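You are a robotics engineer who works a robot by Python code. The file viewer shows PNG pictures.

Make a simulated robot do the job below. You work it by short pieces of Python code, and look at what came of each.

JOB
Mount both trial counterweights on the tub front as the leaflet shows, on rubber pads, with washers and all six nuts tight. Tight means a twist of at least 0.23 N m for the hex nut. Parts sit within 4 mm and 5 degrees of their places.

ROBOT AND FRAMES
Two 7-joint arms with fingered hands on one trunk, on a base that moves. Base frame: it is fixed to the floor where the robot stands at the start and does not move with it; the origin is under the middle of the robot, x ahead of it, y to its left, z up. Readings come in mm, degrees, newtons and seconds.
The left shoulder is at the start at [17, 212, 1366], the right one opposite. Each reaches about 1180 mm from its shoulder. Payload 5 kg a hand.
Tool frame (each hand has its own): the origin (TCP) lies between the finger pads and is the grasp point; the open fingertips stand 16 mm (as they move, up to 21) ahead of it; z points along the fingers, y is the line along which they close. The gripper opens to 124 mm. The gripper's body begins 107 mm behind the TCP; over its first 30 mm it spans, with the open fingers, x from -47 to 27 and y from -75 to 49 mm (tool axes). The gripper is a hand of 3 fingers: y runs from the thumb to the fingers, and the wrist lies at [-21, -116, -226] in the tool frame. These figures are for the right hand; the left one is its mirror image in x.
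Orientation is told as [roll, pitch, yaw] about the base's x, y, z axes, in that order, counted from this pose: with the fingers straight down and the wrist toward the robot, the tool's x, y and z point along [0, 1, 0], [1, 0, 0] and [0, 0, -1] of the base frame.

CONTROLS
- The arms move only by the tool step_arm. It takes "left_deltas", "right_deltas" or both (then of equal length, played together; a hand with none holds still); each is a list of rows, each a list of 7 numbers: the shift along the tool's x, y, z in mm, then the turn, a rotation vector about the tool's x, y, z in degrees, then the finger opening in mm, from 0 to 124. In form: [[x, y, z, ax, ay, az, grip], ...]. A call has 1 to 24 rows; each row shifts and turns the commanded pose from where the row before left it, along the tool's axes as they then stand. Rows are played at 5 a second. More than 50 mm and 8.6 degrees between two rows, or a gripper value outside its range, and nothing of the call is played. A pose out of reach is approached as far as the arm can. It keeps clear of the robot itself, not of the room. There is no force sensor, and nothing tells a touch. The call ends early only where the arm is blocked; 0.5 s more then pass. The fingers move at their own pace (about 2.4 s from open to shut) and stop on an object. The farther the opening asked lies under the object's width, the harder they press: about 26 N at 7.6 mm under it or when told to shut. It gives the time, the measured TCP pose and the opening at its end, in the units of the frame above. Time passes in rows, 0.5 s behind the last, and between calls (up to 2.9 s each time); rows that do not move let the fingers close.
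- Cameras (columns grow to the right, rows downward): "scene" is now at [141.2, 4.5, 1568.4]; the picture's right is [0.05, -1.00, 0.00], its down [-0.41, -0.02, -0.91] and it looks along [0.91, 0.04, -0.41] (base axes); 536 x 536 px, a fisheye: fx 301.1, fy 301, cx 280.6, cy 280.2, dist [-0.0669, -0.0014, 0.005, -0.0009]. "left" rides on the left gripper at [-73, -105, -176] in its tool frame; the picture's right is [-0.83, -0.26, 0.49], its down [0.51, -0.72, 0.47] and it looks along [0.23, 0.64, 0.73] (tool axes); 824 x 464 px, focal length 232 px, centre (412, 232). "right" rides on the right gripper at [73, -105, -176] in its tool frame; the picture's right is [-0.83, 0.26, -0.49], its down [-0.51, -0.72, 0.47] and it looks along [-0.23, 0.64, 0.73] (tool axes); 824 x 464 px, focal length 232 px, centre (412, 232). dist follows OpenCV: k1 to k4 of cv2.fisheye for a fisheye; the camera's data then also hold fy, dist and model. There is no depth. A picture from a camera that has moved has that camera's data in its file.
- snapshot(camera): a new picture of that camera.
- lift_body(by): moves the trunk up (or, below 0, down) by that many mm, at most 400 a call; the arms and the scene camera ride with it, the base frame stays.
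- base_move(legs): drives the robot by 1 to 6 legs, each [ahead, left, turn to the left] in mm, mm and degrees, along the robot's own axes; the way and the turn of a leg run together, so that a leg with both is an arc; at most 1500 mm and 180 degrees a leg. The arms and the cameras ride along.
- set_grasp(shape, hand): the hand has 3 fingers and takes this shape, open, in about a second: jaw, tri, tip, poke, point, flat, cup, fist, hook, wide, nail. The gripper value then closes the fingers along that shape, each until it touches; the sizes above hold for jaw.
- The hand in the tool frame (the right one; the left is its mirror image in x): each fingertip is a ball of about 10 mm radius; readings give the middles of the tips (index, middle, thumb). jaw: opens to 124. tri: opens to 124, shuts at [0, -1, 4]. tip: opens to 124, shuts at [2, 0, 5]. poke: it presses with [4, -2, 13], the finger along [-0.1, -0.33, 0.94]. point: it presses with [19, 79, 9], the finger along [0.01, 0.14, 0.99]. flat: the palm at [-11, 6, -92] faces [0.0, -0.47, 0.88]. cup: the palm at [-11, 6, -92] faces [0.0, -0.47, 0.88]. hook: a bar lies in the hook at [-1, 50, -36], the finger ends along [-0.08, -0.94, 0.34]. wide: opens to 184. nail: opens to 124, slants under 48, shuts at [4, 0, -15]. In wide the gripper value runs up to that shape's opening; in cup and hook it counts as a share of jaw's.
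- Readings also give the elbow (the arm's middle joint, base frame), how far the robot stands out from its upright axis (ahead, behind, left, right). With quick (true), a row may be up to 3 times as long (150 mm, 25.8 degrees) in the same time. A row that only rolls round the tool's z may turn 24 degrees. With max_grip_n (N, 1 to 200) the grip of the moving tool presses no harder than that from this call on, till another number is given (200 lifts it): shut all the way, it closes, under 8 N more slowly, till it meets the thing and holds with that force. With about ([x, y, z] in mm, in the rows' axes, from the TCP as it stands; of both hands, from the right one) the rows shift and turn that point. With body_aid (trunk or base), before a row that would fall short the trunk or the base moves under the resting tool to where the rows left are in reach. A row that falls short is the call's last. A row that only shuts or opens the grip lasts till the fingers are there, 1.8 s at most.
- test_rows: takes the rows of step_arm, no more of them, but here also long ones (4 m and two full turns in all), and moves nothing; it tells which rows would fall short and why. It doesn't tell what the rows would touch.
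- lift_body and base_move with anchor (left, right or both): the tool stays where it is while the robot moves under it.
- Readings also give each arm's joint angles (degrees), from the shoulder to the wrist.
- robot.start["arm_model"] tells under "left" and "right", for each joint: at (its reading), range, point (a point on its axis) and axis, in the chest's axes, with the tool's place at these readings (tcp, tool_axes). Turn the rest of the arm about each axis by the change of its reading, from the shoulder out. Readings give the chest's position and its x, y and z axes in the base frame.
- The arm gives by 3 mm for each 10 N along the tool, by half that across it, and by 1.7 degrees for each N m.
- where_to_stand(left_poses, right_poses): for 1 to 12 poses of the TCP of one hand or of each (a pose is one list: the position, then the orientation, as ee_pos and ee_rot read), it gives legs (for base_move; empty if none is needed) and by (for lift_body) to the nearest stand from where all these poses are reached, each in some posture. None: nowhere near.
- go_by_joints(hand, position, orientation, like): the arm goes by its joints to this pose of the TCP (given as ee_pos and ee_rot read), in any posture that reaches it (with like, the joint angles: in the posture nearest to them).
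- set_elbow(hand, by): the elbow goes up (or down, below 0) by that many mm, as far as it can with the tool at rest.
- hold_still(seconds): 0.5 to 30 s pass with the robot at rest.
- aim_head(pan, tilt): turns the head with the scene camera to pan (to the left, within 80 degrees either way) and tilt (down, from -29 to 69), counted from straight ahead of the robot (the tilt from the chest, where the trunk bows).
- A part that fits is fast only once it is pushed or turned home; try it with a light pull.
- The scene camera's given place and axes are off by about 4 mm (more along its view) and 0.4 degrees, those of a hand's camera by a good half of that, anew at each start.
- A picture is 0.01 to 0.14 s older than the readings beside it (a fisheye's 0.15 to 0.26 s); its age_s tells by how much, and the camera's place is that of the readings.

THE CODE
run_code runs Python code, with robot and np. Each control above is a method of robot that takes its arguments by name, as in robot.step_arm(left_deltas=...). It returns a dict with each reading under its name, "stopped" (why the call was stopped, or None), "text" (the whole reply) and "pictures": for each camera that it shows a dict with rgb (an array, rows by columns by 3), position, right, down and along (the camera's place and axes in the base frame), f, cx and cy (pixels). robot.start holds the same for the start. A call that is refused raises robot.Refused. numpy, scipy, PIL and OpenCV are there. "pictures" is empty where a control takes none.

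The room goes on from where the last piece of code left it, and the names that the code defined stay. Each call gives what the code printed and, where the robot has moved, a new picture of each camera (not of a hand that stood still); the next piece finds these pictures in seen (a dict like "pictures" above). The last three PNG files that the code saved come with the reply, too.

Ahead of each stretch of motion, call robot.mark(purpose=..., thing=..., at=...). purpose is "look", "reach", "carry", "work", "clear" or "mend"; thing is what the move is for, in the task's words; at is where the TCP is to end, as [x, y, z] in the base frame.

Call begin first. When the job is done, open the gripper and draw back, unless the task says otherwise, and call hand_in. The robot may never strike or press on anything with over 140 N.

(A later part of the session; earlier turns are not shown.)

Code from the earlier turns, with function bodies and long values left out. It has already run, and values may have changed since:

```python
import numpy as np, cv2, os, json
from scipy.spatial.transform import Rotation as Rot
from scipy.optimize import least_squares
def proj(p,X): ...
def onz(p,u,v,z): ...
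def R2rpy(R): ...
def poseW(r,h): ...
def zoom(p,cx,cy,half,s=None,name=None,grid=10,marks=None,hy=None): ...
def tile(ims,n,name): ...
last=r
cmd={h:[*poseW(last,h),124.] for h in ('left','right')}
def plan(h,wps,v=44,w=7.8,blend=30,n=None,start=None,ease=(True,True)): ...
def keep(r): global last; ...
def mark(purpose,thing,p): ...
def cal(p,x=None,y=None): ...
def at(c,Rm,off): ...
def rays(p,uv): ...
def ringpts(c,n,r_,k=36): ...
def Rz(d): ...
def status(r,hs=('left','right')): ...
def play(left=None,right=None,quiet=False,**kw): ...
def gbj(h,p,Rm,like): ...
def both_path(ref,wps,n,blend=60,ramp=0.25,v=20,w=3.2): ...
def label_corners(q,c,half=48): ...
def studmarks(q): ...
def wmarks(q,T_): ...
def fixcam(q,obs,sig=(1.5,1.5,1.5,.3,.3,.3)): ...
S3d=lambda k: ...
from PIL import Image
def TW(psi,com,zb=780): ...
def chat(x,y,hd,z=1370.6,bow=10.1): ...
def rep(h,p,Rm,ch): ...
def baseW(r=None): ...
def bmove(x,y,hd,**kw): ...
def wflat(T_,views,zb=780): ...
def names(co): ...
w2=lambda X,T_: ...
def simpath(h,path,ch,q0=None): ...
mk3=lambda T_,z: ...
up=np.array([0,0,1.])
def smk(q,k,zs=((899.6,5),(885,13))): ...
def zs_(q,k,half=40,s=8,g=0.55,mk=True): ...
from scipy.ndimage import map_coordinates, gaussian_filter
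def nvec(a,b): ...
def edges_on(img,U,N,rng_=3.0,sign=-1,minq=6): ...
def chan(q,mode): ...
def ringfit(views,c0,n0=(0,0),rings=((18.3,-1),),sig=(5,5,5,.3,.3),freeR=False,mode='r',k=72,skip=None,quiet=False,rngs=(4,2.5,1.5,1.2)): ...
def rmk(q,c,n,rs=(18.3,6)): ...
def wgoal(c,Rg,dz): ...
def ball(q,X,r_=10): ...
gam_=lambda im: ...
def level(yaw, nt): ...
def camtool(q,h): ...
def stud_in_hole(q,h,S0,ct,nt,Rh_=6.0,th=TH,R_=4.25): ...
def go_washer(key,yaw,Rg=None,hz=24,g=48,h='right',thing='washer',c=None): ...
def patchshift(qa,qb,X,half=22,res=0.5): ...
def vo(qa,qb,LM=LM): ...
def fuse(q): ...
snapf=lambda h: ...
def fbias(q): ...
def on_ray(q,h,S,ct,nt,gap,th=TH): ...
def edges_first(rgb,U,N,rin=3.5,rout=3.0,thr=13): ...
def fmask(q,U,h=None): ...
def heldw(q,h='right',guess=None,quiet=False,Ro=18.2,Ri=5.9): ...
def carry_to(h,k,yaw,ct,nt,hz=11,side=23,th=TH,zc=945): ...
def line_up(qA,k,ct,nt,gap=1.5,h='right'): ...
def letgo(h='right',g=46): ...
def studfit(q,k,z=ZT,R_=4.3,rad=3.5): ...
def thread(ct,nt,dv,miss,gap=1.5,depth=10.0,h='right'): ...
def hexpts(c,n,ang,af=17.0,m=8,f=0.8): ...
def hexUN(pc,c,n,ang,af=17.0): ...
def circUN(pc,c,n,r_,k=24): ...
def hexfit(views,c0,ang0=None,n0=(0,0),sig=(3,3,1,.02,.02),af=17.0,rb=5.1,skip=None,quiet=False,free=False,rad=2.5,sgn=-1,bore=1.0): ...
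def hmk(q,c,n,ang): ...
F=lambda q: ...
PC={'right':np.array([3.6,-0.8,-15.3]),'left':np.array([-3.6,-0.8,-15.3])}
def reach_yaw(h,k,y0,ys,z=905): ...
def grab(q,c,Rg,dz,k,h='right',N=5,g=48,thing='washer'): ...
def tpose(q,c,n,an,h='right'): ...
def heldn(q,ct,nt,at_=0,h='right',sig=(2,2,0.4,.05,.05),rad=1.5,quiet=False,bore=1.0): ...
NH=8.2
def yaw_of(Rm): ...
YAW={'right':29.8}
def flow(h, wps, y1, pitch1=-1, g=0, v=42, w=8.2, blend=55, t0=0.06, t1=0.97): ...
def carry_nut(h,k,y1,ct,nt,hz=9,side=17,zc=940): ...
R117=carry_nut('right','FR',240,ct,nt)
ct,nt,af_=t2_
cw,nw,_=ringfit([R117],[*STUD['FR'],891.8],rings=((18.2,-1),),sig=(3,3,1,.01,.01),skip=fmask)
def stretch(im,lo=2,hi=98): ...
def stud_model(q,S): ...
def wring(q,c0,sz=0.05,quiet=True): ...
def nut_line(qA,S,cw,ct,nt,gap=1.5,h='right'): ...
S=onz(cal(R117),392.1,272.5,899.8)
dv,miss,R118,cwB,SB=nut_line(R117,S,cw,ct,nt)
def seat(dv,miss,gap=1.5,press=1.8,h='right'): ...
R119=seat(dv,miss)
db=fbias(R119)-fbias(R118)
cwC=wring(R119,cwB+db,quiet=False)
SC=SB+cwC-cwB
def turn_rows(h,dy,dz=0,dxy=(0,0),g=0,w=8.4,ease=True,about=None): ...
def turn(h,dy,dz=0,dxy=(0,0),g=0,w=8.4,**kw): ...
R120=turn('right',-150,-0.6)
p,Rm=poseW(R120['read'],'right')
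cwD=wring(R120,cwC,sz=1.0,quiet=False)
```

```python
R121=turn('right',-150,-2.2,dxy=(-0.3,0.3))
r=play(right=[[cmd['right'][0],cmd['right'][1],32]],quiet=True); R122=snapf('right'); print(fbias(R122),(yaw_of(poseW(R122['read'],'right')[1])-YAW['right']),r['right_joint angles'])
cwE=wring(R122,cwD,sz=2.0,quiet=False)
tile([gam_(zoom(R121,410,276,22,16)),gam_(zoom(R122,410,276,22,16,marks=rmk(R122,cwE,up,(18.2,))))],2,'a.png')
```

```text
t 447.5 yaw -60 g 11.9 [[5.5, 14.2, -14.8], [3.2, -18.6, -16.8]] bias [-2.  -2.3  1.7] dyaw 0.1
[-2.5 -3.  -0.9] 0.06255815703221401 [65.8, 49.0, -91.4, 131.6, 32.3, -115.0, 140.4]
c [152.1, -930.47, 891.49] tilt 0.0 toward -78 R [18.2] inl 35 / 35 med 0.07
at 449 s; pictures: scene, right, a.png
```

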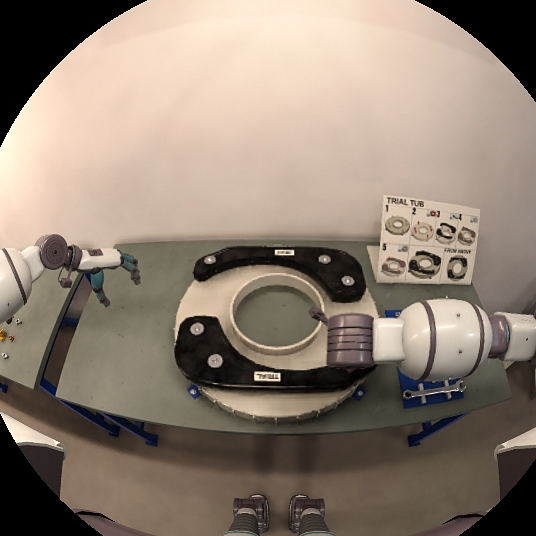

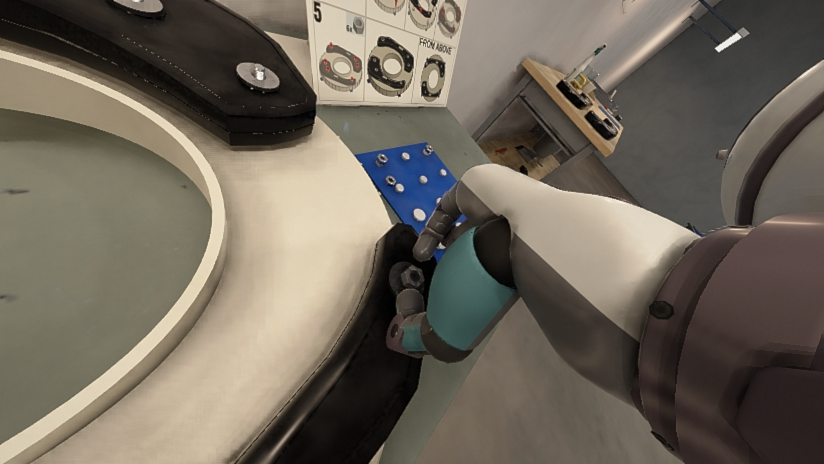

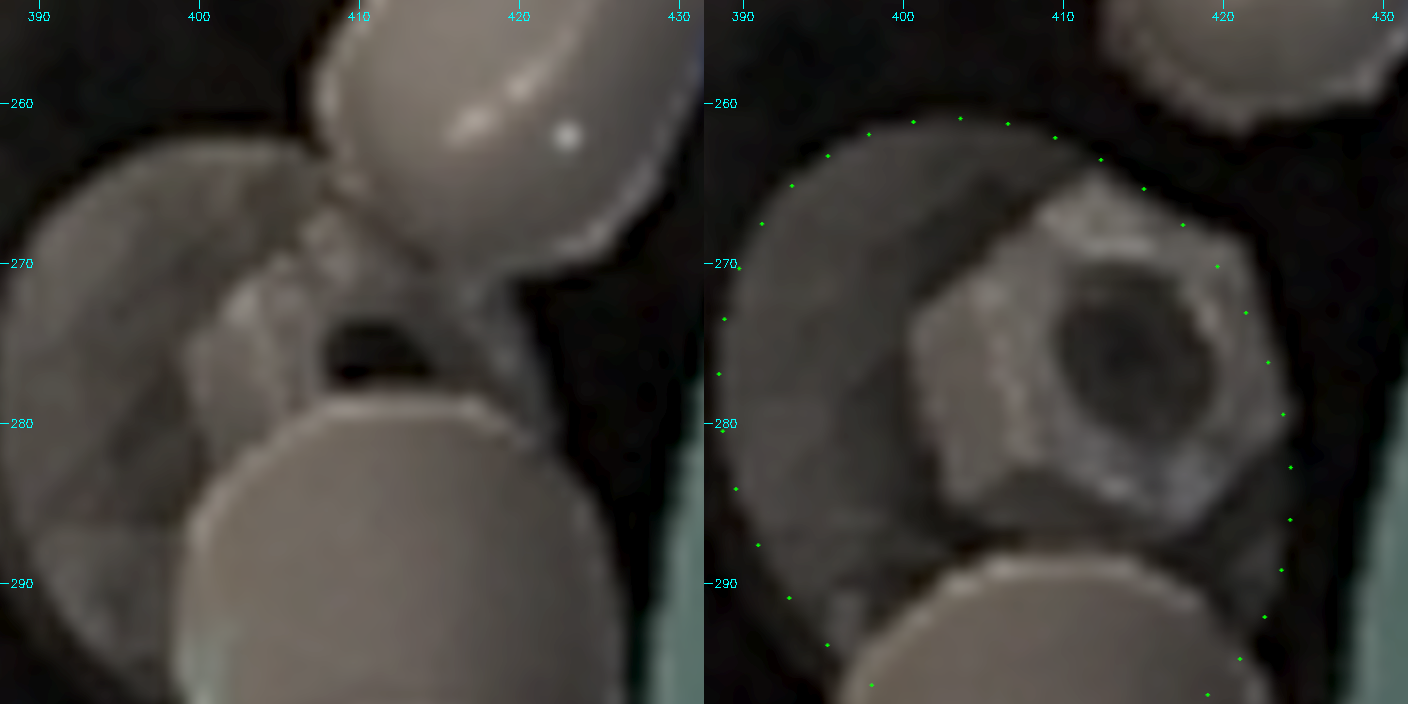

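```python
def nut_state(q,k,cw0,zg,h='right',off=None,name=None,ang0=None):
    # washer rim and nut top in one picture; the nut's height follows from its lying on the stud's axis
    cw=wring(q,cw0,sz=0.3); off=SOFF[k] if off is None else off; ax=cw[:2]+off
    c,n,an=hexfit([q],np.r_[ax,cw[2]+zg],ang0=ang0,sig=(3,3,0.01,.005,.005),skip=fmask,af=17.2,rad=3,quiet=True,sgn=-1)
    o=cal(q)['position']; d=c-o; t=((ax-o[:2])@d[:2])/(d[:2]@d[:2]); X=o+d*t
    ct,_,fl=tpose(q,X,up,an,h)
    print('nut top over washer',round(X[2]-cw[2],2),'side',round(np.linalg.norm(X[:2]-ax),2),'flats',round(an%60,1),'in tool',np.round(ct,1).tolist(),'rel',round(fl,1))
    im=gam_(zoom(q,410,276,22,14,marks=np.vstack([hmk(q,c,n,an),rmk(q,cw,up,(18.2,))])))
    if name: Image.fromarray(im).save(name)
    return dict(cw=cw,top=X,hgt=X[2]-cw[2],an=an,ct=ct,rel=fl,im=im)
SOFF={'FR':onz(cal(R117),392.1,272.5,cw[2]+8.5)[:2]-cw[:2]}; print(SOFF)
ns=nut_state(R122,'FR',cwE,13)
tile([ns['im'],stretch(zoom(R122,412,276,14,22,grid=0))],2,'a.png')
```

```text
{'FR': array([-1. , -0.8])}
nut top over washer 11.68 side 0.68 flats 4.5 in tool [4.8, -2.0, -13.8] rel 4.5
at 449 s; pictures: a.png
```

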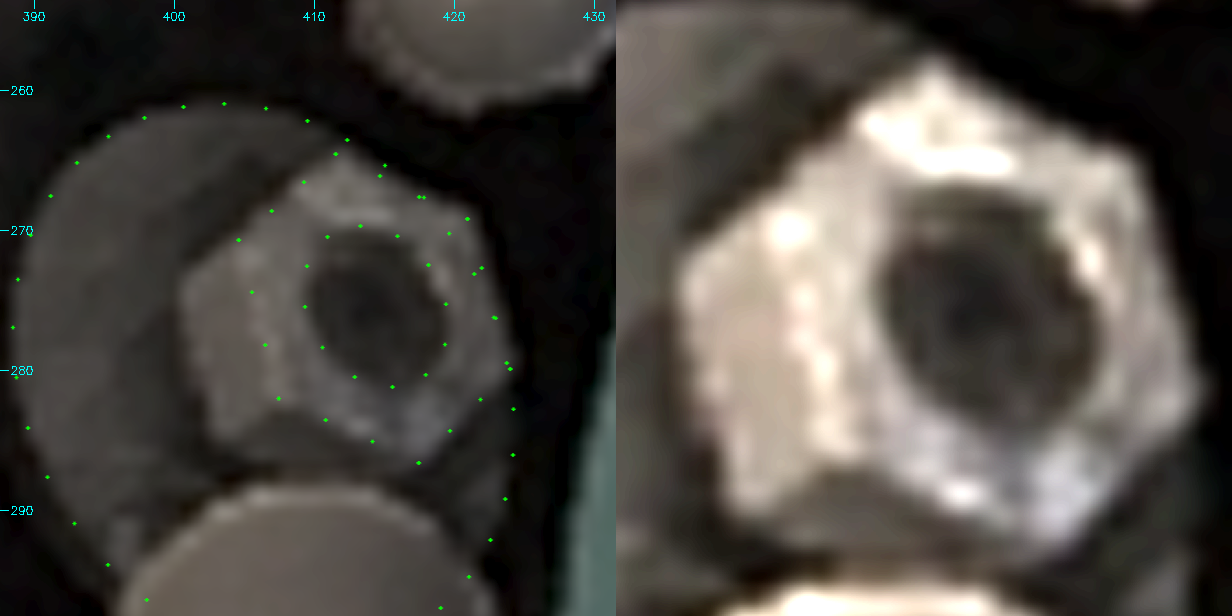

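```python
PC['right']=np.array([4.3,-2.1,-15.3])
def roll(h,dy,g,w=23.5,dxy=(0,0),dz=0,**kw):
    # turn about the pinch's own axis; plain rolls may be 24 degrees a row, with a shift they go as quick rows
    P=turn_rows(h,dy,dz,dxy,g,w); ab=PC[h]; rows=[]; p,Rm=cmd[h][0],cmd[h][1]
    for p2,R2,g_ in P:
        d=Rm.T@((p2+R2@ab)-(p+Rm@ab)); rv=Rot.from_matrix(Rm.T@R2).as_rotvec(degrees=True)
        rows.append([float(np.round(x,4)) for x in (*d,*rv,g_)]); p,Rm=p2,R2
    pure=np.abs(np.array(rows)[:,:5]).max()<1e-3
    if not pure and w>8.6: kw['quick']=True
    assert len(rows)<=24
    r=robot.step_arm(**{h+'_deltas':rows},about=[float(x) for x in ab],**kw); keep(r); cmd[h]=list(P[-1]); YAW[h]+=dy
    if r.get('stopped') or any('out of reach' in k_ or 'short' in k_ for k_ in r): status(r,[h]); raise RuntimeError('stopped or short')
    q=snapf(h); print('t',r['t'],'yaw',round(YAW[h],1),'g',r[h+'_grip_width'],r[h+'_fingertips'][::2],'bias',fbias(q),'dyaw',round((yaw_of(poseW(q['read'],h)[1])-YAW[h]+180)%360-180,2),'pure' if pure else '')
    return q
print(R2rpy(cmd['right'][1]))
R123=roll('right',304.5,32)
ns=nut_state(R123,'FR',ns['cw'],12,name='a.png')
```

```text
[  0.   0. -60.]
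t 453.1 yaw 244.5 g 32.9 [[3.5, 25.5, -15.5], [3.4, -27.2, -16.7]] bias [-3.3 -2.1  1.4] dyaw -0.09 pure
nut top over washer 11.41 side 0.0 flats 4.4 in tool [4.7, -2.0, -11.2] rel -0.0
at 453 s; pictures: scene, right, a.png
```

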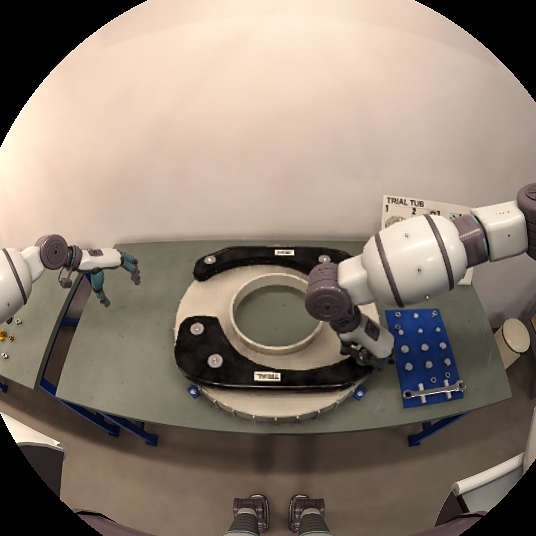

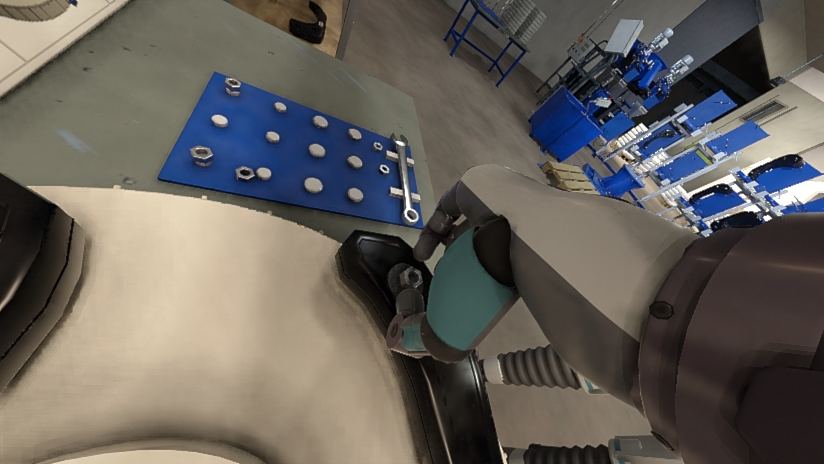

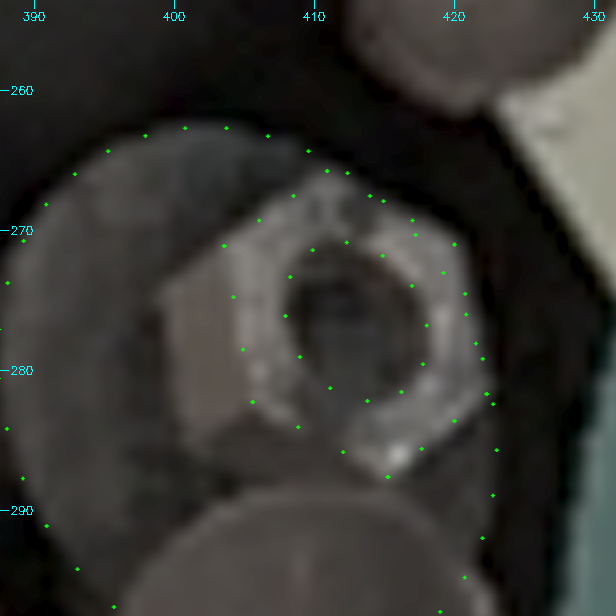

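```python
def regrip(h,ns,zt=-13.6,N=8):
    p0,Rh=cmd[h][0],cmd[h][1]; d=ns['ct']-[PC[h][0],PC[h][1],zt]; p1=p0+Rh@d
    r=play(**{h:[[p1,Rh,24],[p1,Rh,0]]},quiet=True,max_grip_n=N); q=snapf(h); print('t',r['t'],'grip',r[h+'_grip_width'],r[h+'_fingertips'][::2],'bias',fbias(q)); return q
R124=regrip('right',ns)
R125=roll('right',-300,0,w=15)
r=play(right=[[cmd['right'][0],cmd['right'][1],32]],quiet=True); R126=snapf('right')
ns=nut_state(R126,'FR',ns['cw'],10)
tile([gam_(zoom(R124,410,276,22,14)),gam_(zoom(R125,410,276,22,14)),gam_(zoom(R126,410,276,22,14))],3,'a.png'); Image.fromarray(ns['im']).save('b.png')
```

```text
t 454.6 grip 11.7 [[5.8, 14.0, -15.2], [3.4, -20.0, -16.9]] bias [-2.  -1.2 -0.2]
t 459.5 yaw -55.5 g 9.8 [[6.3, 12.7, -13.4], [3.1, -19.6, -17.3]] bias [-1.6 -3.2  1. ] dyaw -0.03 pure
nut top over washer 10.5 side 0.6 flats 13.1 in tool [4.6, -1.8, -13.5] rel 8.6
at 461 s; pictures: scene, right, a.png, b.png
```

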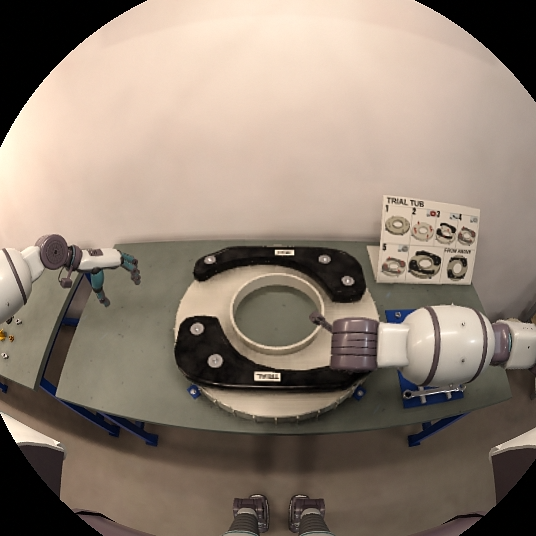

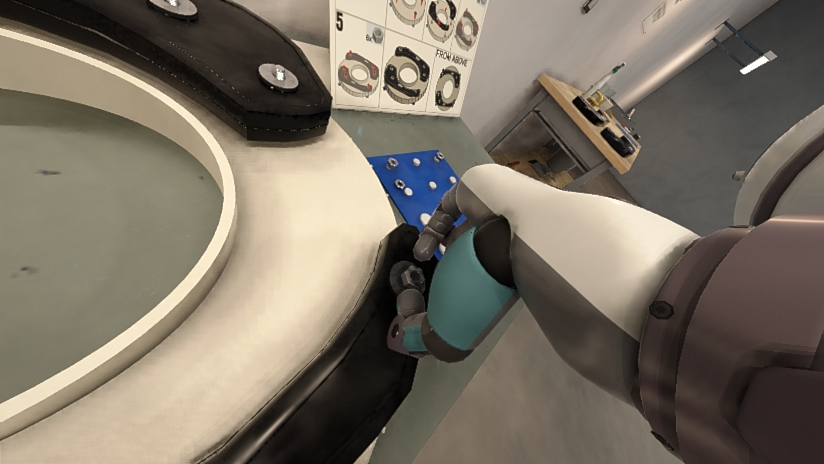

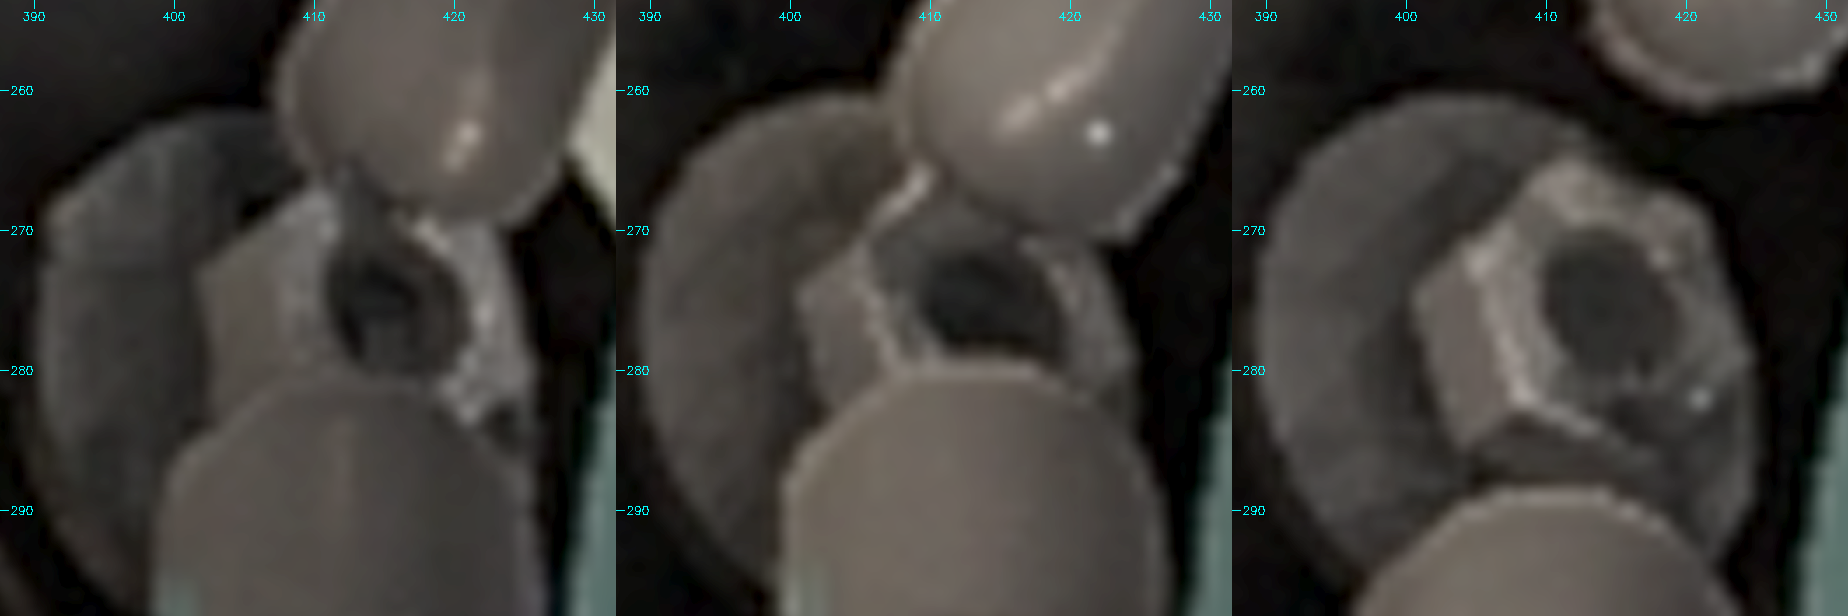

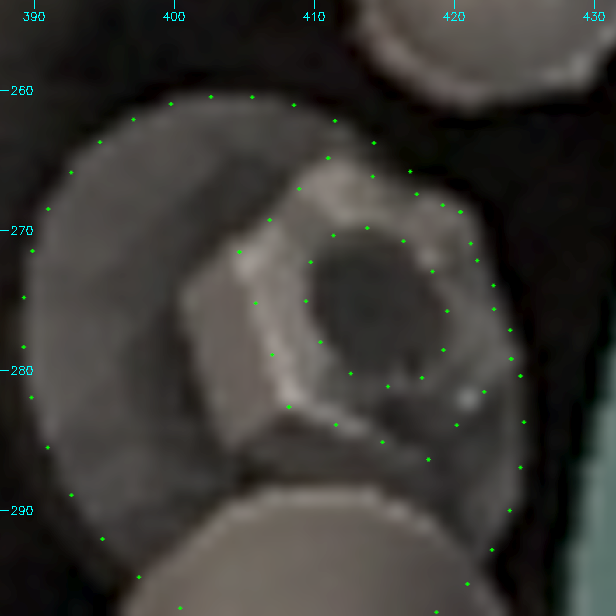

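```python
def stroke(h,k,ns,ytop,ybot,N=8,w=15,g=32,tol=4,release=True):
    y=ns['an']+60*np.floor((ytop+tol-ns['an'])/60); y=min(y,ytop)
    qa=roll(h,y-YAW[h],g); ns=nut_state(qa,k,ns['cw'],ns['hgt'],h,ang0=ns['an'])
    qb=regrip(h,ns,zt=max(-14.3,-3.8-ns['hgt']),N=N)
    qc=roll(h,ybot-YAW[h],0,w=w)
    r=play(**{h:[[cmd[h][0],cmd[h][1],g]]},quiet=True); qd=snapf(h)
    n2=nut_state(qd,k,ns['cw'],ns['hgt']-1.2,h)
    tile([ns['im'],gam_(zoom(qc,410,276,22,14)),n2['im']],3,'a.png'); return n2
ns=stroke('right','FR',ns,250,-55)
```

```text
t 464.9 yaw 250.0 g 32.2 [[4.0, 26.2, -13.7], [2.3, -26.7, -18.1]] bias [-2.7 -2.3 -0.2] dyaw 0.03 pure
nut top over washer 10.02 side 0.18 flats 12.2 in tool [4.9, -2.3, -13.8] rel 2.2
t 467.2 grip 11.6 [[5.3, 13.0, -14.5], [3.5, -19.1, -17.2]] bias [-1.8 -1.6  0.4]
t 472.4 yaw -55.0 g 9.5 [[5.4, 12.7, -14.0], [3.5, -19.1, -17.2]] bias [-2.6 -3.   0.1] dyaw 0.02 pure
nut top over washer 9.12 side 0.7 flats 12.4 in tool [4.9, -2.2, -12.7] rel 7.2
at 474 s; pictures: scene, a.png
```

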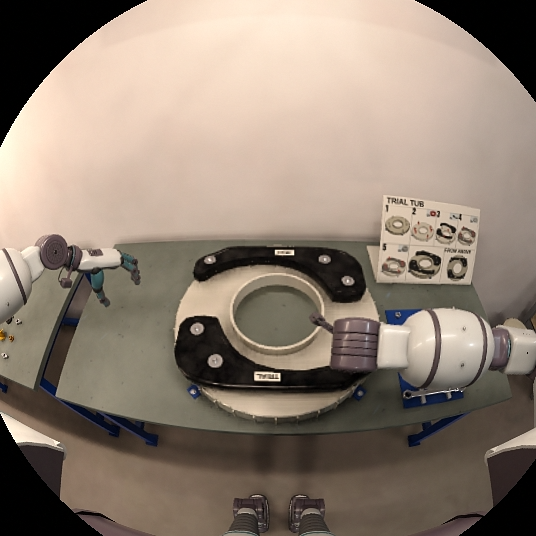

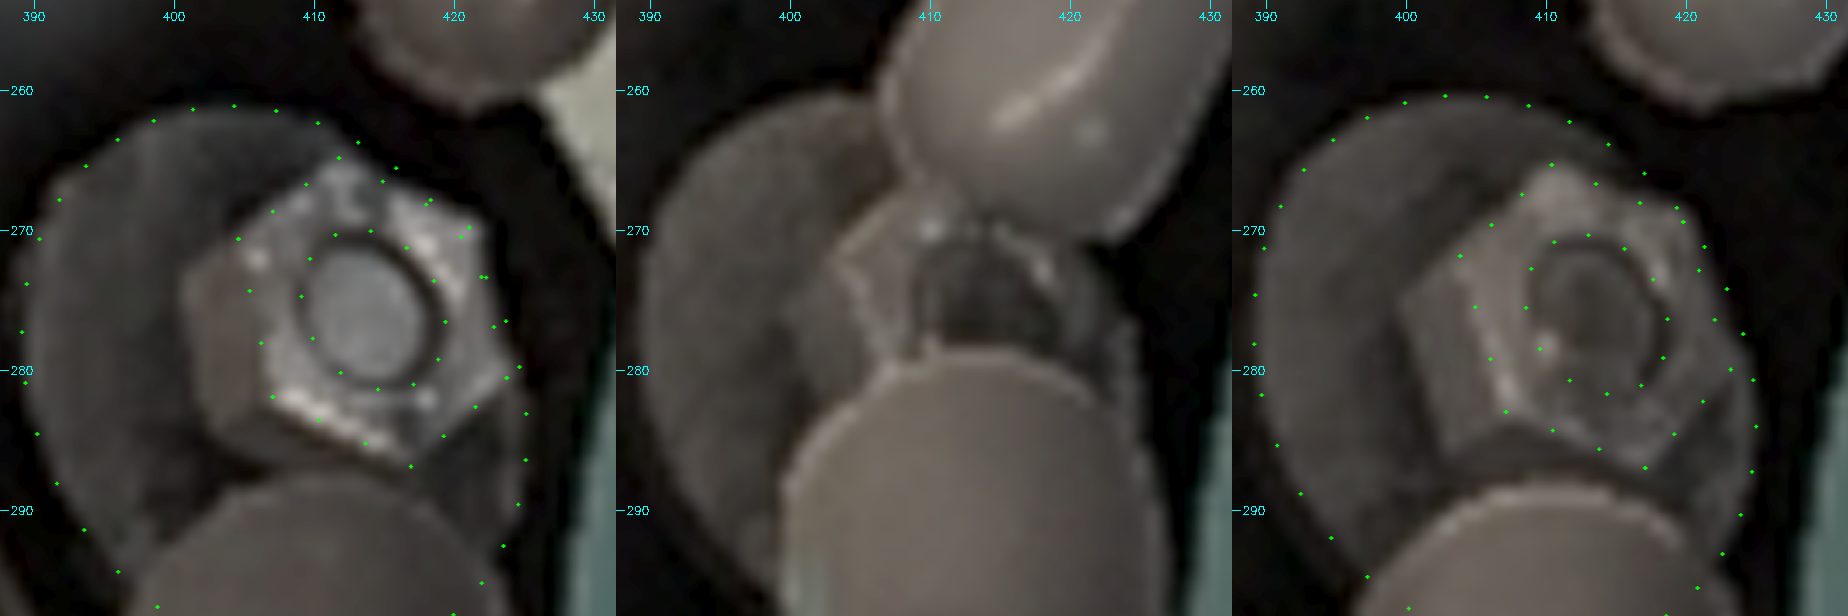

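```python
qa=roll('right',250-YAW['right'],32); ns=nut_state(qa,'FR',ns['cw'],ns['hgt'],ang0=ns['an'])
R130=regrip('right',ns,zt=-4.6-ns['hgt'],N=200)
R131=roll('right',-100,0,w=12)
tile([ns['im'],gam_(zoom(R130,410,276,22,14)),gam_(zoom(R131,410,276,22,14))],3,'a.png')
```

```text
t 478.1 yaw 250.0 g 32.5 [[3.5, 26.7, -15.0], [1.7, -27.3, -17.3]] bias [-3.1 -0.7 -0.1] dyaw 0.04 pure
nut top over washer 8.85 side 0.01 flats 13.0 in tool [3.9, -1.5, -12.5] rel 3.0
t 479.9 grip 10.8 [[5.7, 13.0, -14.6], [2.9, -19.1, -16.9]] bias [-1.5 -2.   1. ]
t 482.4 yaw 150.0 g 8.7 [[10.6, 12.4, -13.8], [1.5, -17.9, -16.7]] bias [-2.  -0.1  1.5] dyaw 0.11 pure
at 482 s; pictures: scene, right, a.png
```

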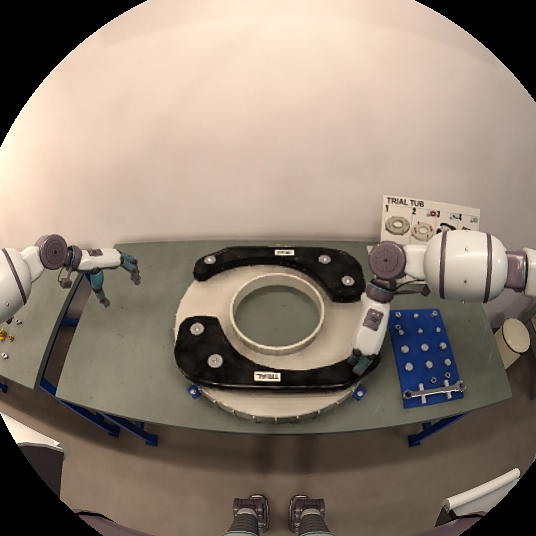

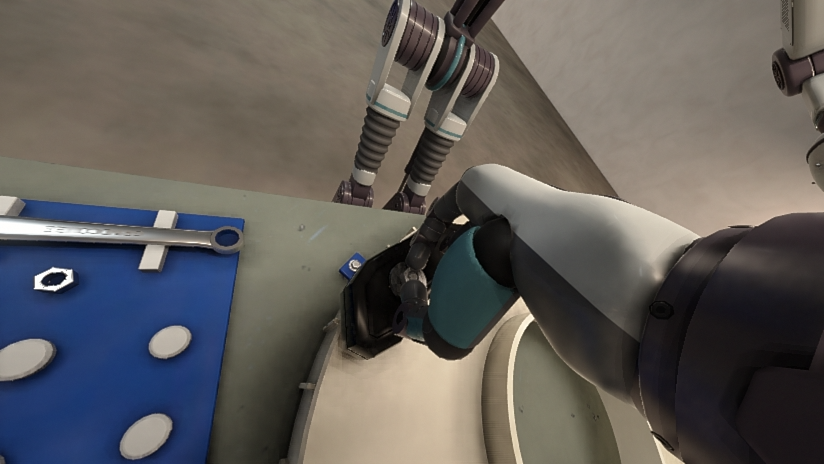

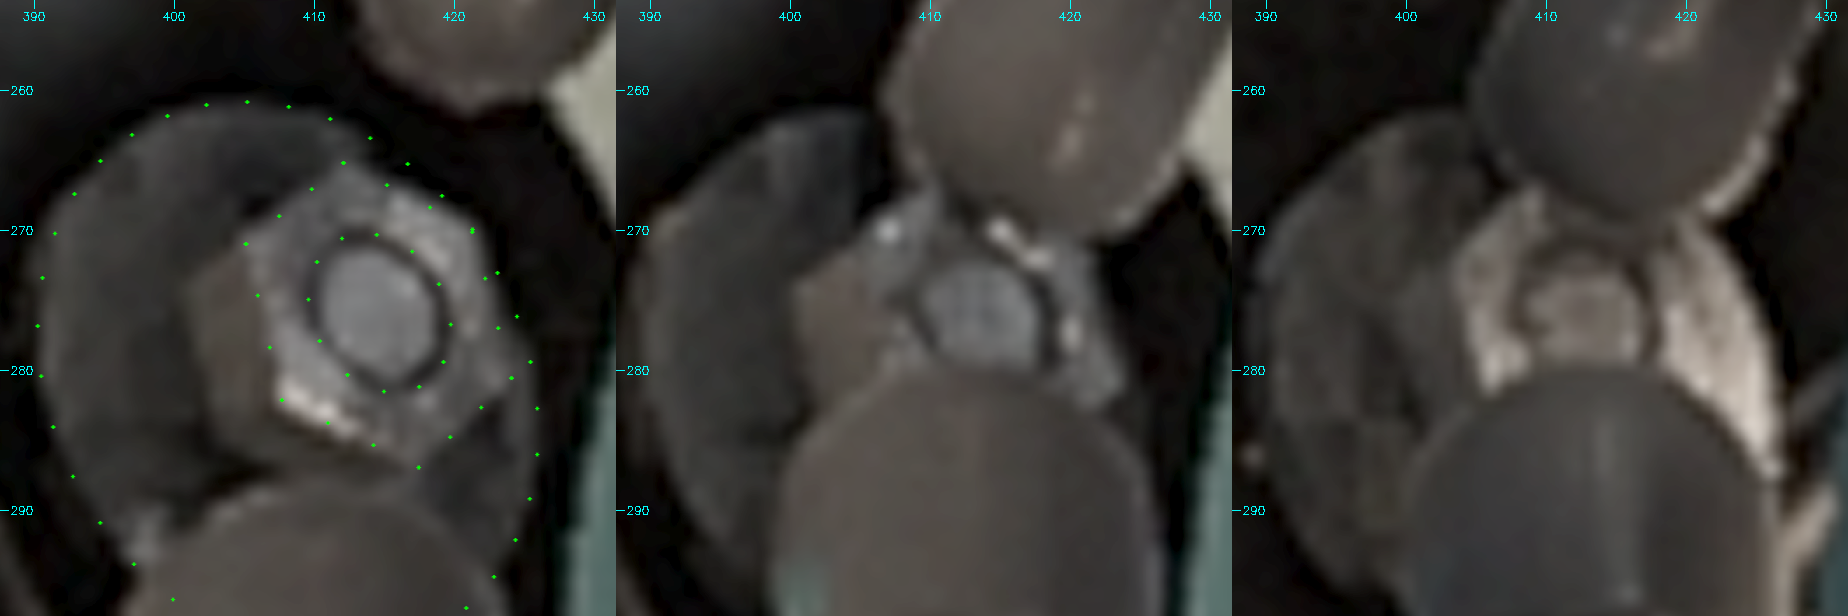

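```python
R132=roll('right',-20,0,w=6)
r=play(right=[[cmd['right'][0],cmd['right'][1],32]],quiet=True); R133=snapf('right'); print(r['right_fingertips'])
ns2=nut_state(R133,'FR',ns['cw'],8.4)
def relrot(qa,qb):
    # small rotation and shift of the camera between two pictures, from tracked points of the still scene (depth unknown: taken on the table's plane or far)
    ga,gb=[cv2.cvtColor(q['rgb'],cv2.COLOR_RGB2GRAY) for q in (qa,qb)]; m=np.full(ga.shape,255,np.uint8)
    if qa['cam']=='right': cv2.fillPoly(m,[np.array([[370,400],[370,240],[450,140],[824,150],[824,464],[500,464]])],0)
    else: cv2.fillPoly(m,[np.array([[454,400],[454,240],[374,140],[0,150],[0,464],[324,464]])],0)
    P=cv2.goodFeaturesToTrack(ga,400,0.01,7,mask=m); Q,st,er=cv2.calcOpticalFlowPyrLK(ga,gb,P,None,winSize=(17,17),maxLevel=2); ok=st.ravel()==1; P,Q=P[ok,0],Q[ok,0]
    pc=cal(qa); D=rays(pc,P); o=pc['position']; X=np.zeros_like(D)
    for i,d in enumerate(D):
        X[i]=o+d*3000
        if d[2]<-0.05:
            f=lambda z:o+d*(z-o[2])/d[2]; X[i]=f(0) if f(0)[0]<720 else o+d*(720-o[0])/d[0]
            if 0<f(783)[0]<713 and -1490<f(783)[1]<0: X[i]=f(787)
            if np.linalg.norm(f(850)[:2]-[323,-719.5])<297: X[i]=f(865)
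        elif d[0]>0.1: X[i]=o+d*(720-o[0])/d[0]
    c=poseW(qa['read'],qa['cam'])[0]
    def res(y): return ((proj(pc,(X-c-y[:3])@Rot.from_rotvec(y[3:],degrees=True).as_matrix()+c)-Q)).ravel()
    s=least_squares(res,np.zeros(6),loss='cauchy',f_scale=0.15); print('shift',np.round(s.x[:3],2).tolist(),'turn',np.round(s.x[3:],3).tolist(),'n',len(P),'med',np.median(np.abs(s.fun)).round(2)); return s.x
relrot(R132,R133); relrot(R125,R126); relrot(R121,R122)
tile([gam_(zoom(R131,410,276,22,14)),gam_(zoom(R132,410,276,22,14)),ns2['im']],3,'a.png')
```

```text
t 483.7 yaw 130.0 g 8.6 [[5.5, 12.6, -13.5], [2.5, -18.5, -15.9]] bias [-3.3 -1.   1.9] dyaw 0.25 pure
[[4.9, 25.2, -15.4], [-11.9, -4.5, -58.4], [2.6, -26.9, -17.2]]
nut top over washer 11.04 side 1.29 flats 24.4 in tool [2.7, -2.6, -15.0] rel 14.1
shift [-0.54, 0.05, -1.33] turn [0.028, -0.08, 0.043] n 278 med 0.21
shift [-0.15, 0.0, -0.08] turn [-0.182, -0.126, -0.022] n 322 med 0.17
shift [-0.25, 0.24, -2.34] turn [-0.008, 0.622, -0.03] n 305 med 0.27
at 485 s; pictures: scene, right, a.png
```

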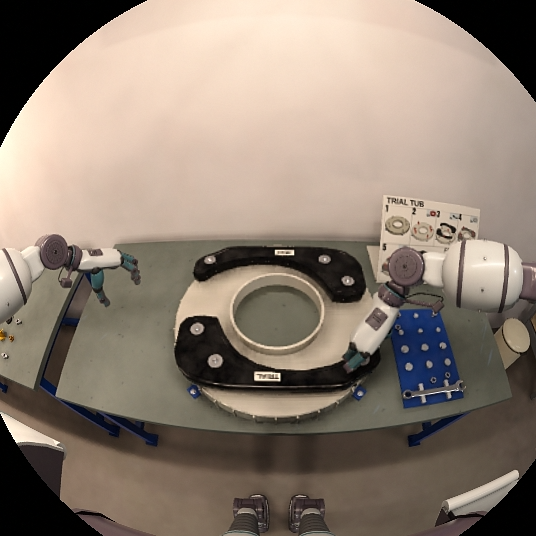

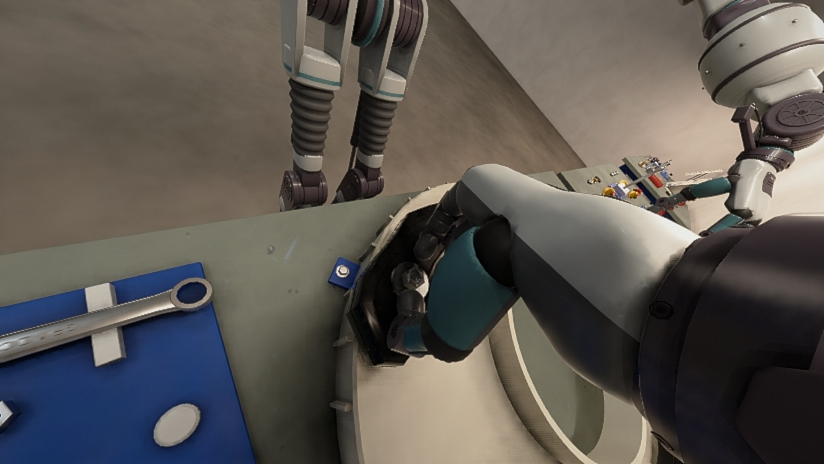

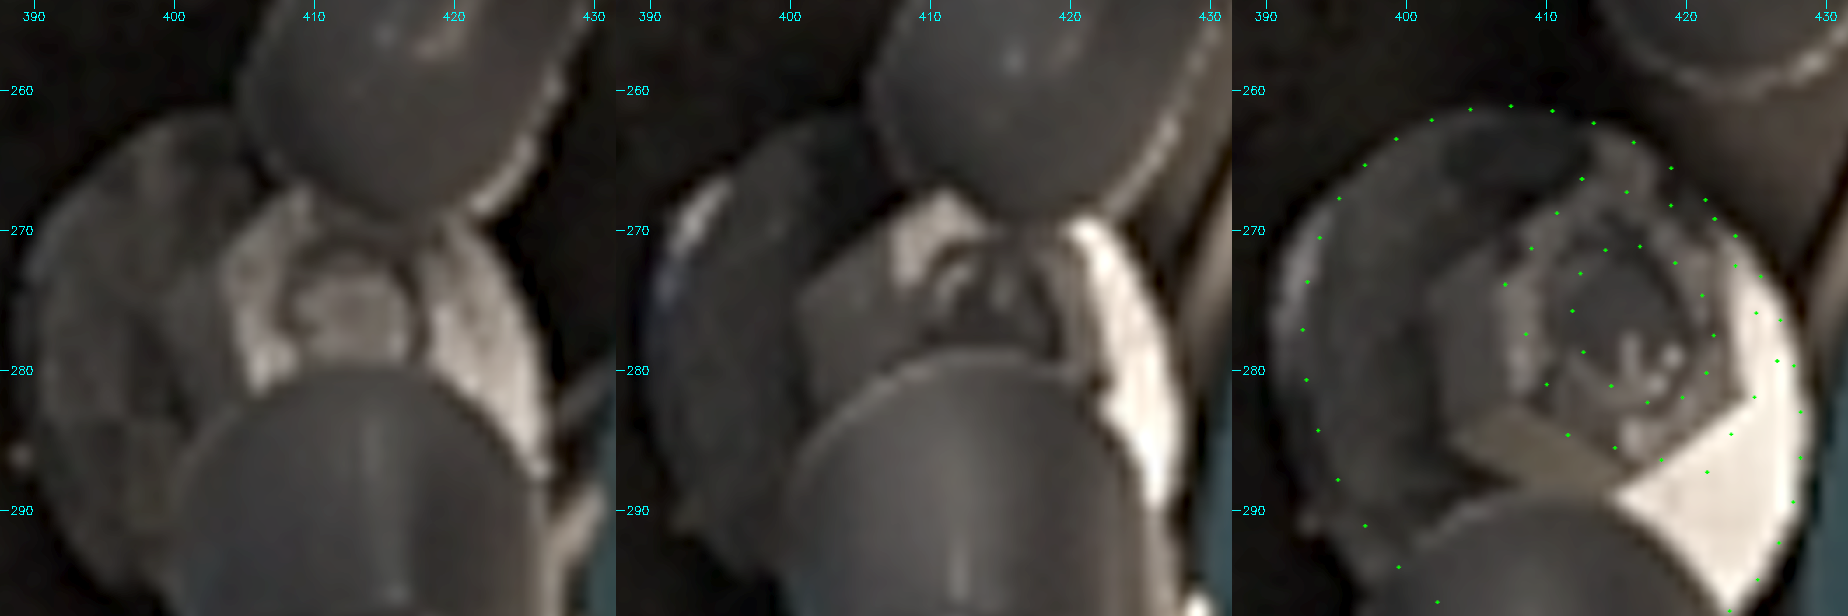

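```python
def nut_state(q,k,cw0,zg,h='right',off=None,name=None,ang0=None,rad=1.25,quiet=False):
    cw=wring(q,cw0,sz=0.3); off=SOFF[k] if off is None else off; ax=cw[:2]+off; pc=cal(q); img=q['rgb'].astype(float).mean(-1); img=np.log(img+25); smp=lambda P:map_coordinates(img,P.T[::-1],order=1)
    c0=np.r_[ax,cw[2]+zg]; best=None
    for ang in (np.arange(0,60,2.5) if ang0 is None else ang0+np.arange(-10,11,2.5)):
        U,N=hexUN(pc,c0,up,ang,17.2); U2,N2=circUN(pc,c0,up,5.1); U3,N3=hexUN(pc,c0-up*NH,up,ang,17.2); dn=U3.mean(0)-U.mean(0); nr=N3@dn>0.3*np.linalg.norm(dn)
        Ua,Na=np.vstack([U,U2,U3[nr]]),np.vstack([N,N2,N3[nr]]); w_=np.r_[np.ones(len(U)),np.full(len(U2),0.7),np.full(nr.sum(),0.7)]*~fmask(q,Ua)
        for du in np.arange(-rad,rad+.1,0.25):
            for dv_ in np.arange(-rad,rad+.1,0.25):
                d=np.array([du,dv_]); s=(w_*np.sqrt(np.abs(smp(Ua+d-Na*0.6)-smp(Ua+d+Na*0.6)).clip(0,0.6))).sum()/w_.sum()
                if best is None or s>best[0]: best=(s,ang,d)
    _,an,d=best; c=onz(pc,*(proj(pc,c0)+d),c0[2]); o=pc['position']; dd=c-o; t=((ax-o[:2])@dd[:2])/(dd[:2]@dd[:2]); X=o+dd*t
    ct,_,fl=tpose(q,X,up,an,h)
    if not quiet: print('nut top over washer',round(X[2]-cw[2],2),'side',round(np.linalg.norm(X[:2]-ax),2),'flats',round(an%60,1),'in tool',np.round(ct,1).tolist(),'rel',round(fl,1),'score',round(best[0],2))
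    im=gam_(zoom(q,410 if h=='right' else 414,276,22,14,marks=np.vstack([hmk(q,c,up,an),rmk(q,cw,up,(18.2,))])))
    if name: Image.fromarray(im).save(name)
    return dict(cw=cw,top=X,hgt=X[2]-cw[2],an=an,ct=ct,rel=fl,im=im)
for q in (R130,R131,R132): nut_state(q,'FR',ns['cw'],8.5,rad=2)
ns2=nut_state(R133,'FR',ns['cw'],8.4)
R134=regrip('right',ns2,zt=-4.6-8.4,N=200)
R135=roll('right',-60,0,w=10); n3=nut_state(R135,'FR',ns2['cw'],8.2,rad=2)
tile([ns2['im'],gam_(zoom(R134,410,276,22,14)),gam_(zoom(R135,410,276,22,14))],3,'a.png')
```

```text
nut top over washer 10.46 side 1.0 flats 12.5 in tool [5.1, -1.8, -14.0] rel 2.5 score 0.57
nut top over washer 9.31 side 0.07 flats 40.0 in tool [5.5, -2.0, -12.3] rel 9.9 score 0.54
nut top over washer 11.92 side 0.07 flats 20.0 in tool [5.4, -3.4, -14.4] rel 9.7 score 0.56
nut top over washer 8.81 side 0.41 flats 7.5 in tool [3.5, -2.1, -12.7] rel -2.7 score 0.54
t 487.4 grip 10.0 [[12.4, 12.2, -14.6], [3.4, -17.7, -17.3]] bias [-1.5 -0.7  1.2]
t 489.3 yaw 70.0 g 9.2 [[5.7, 12.7, -14.2], [5.3, -20.1, -16.9]] bias [-0.8 -2.8  1.1] dyaw 0.17 pure
nut top over washer 10.12 side 0.23 flats 5.0 in tool [6.1, -2.4, -13.7] rel -5.2 score 0.55
at 489 s; pictures: scene, right, a.png
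```

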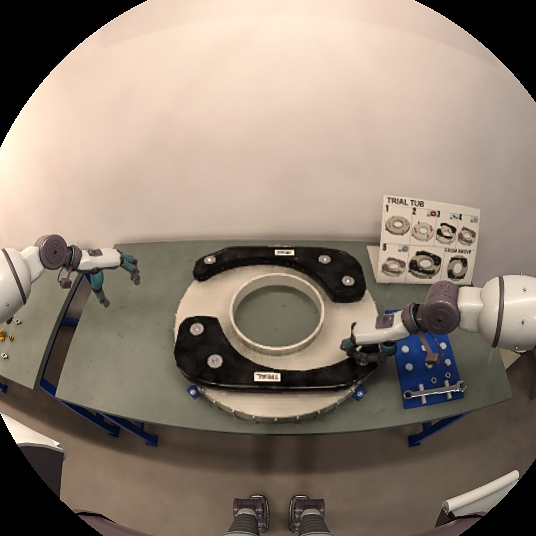

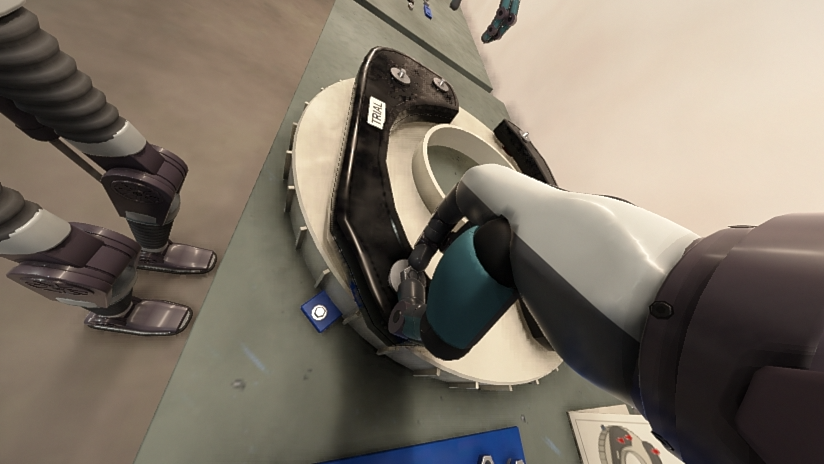

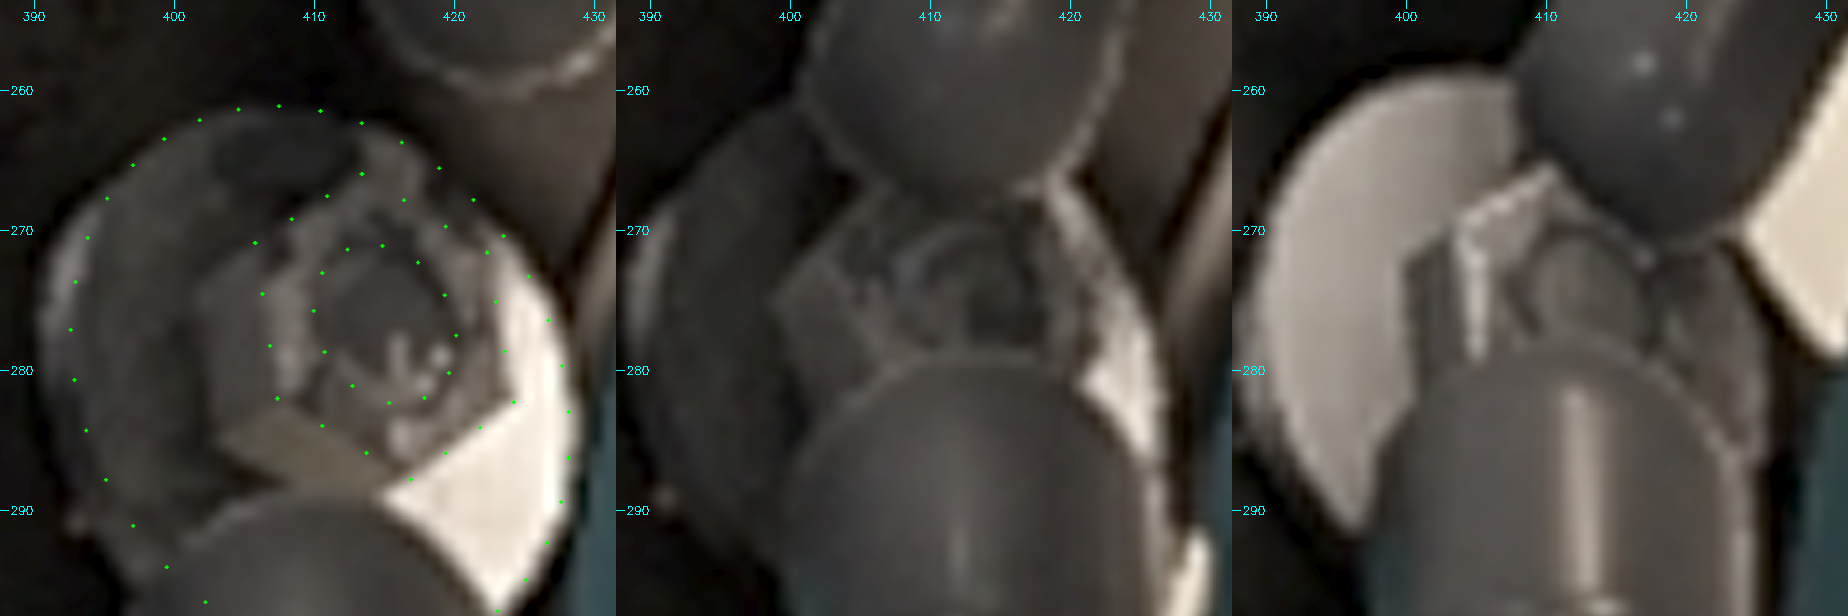

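```python
R136=roll('right',-27,0,w=8,max_grip_n=10); n3=nut_state(R136,'FR',ns2['cw'],8.2,rad=2)
tile([gam_(zoom(R135,410,276,22,14)),gam_(zoom(R136,410,276,22,14)),n3['im']],3,'a.png')
```

```text
t 490.7 yaw 43.0 g 10.3 [[5.7, 12.7, -14.2], [3.7, -19.5, -17.0]] bias [-1.6 -1.   1.6] dyaw -0.1 pure
nut top over washer 10.01 side 0.07 flats 42.5 in tool [5.2, -2.3, -13.1] rel -0.4 score 0.58
at 491 s; pictures: scene, right, a.png
```

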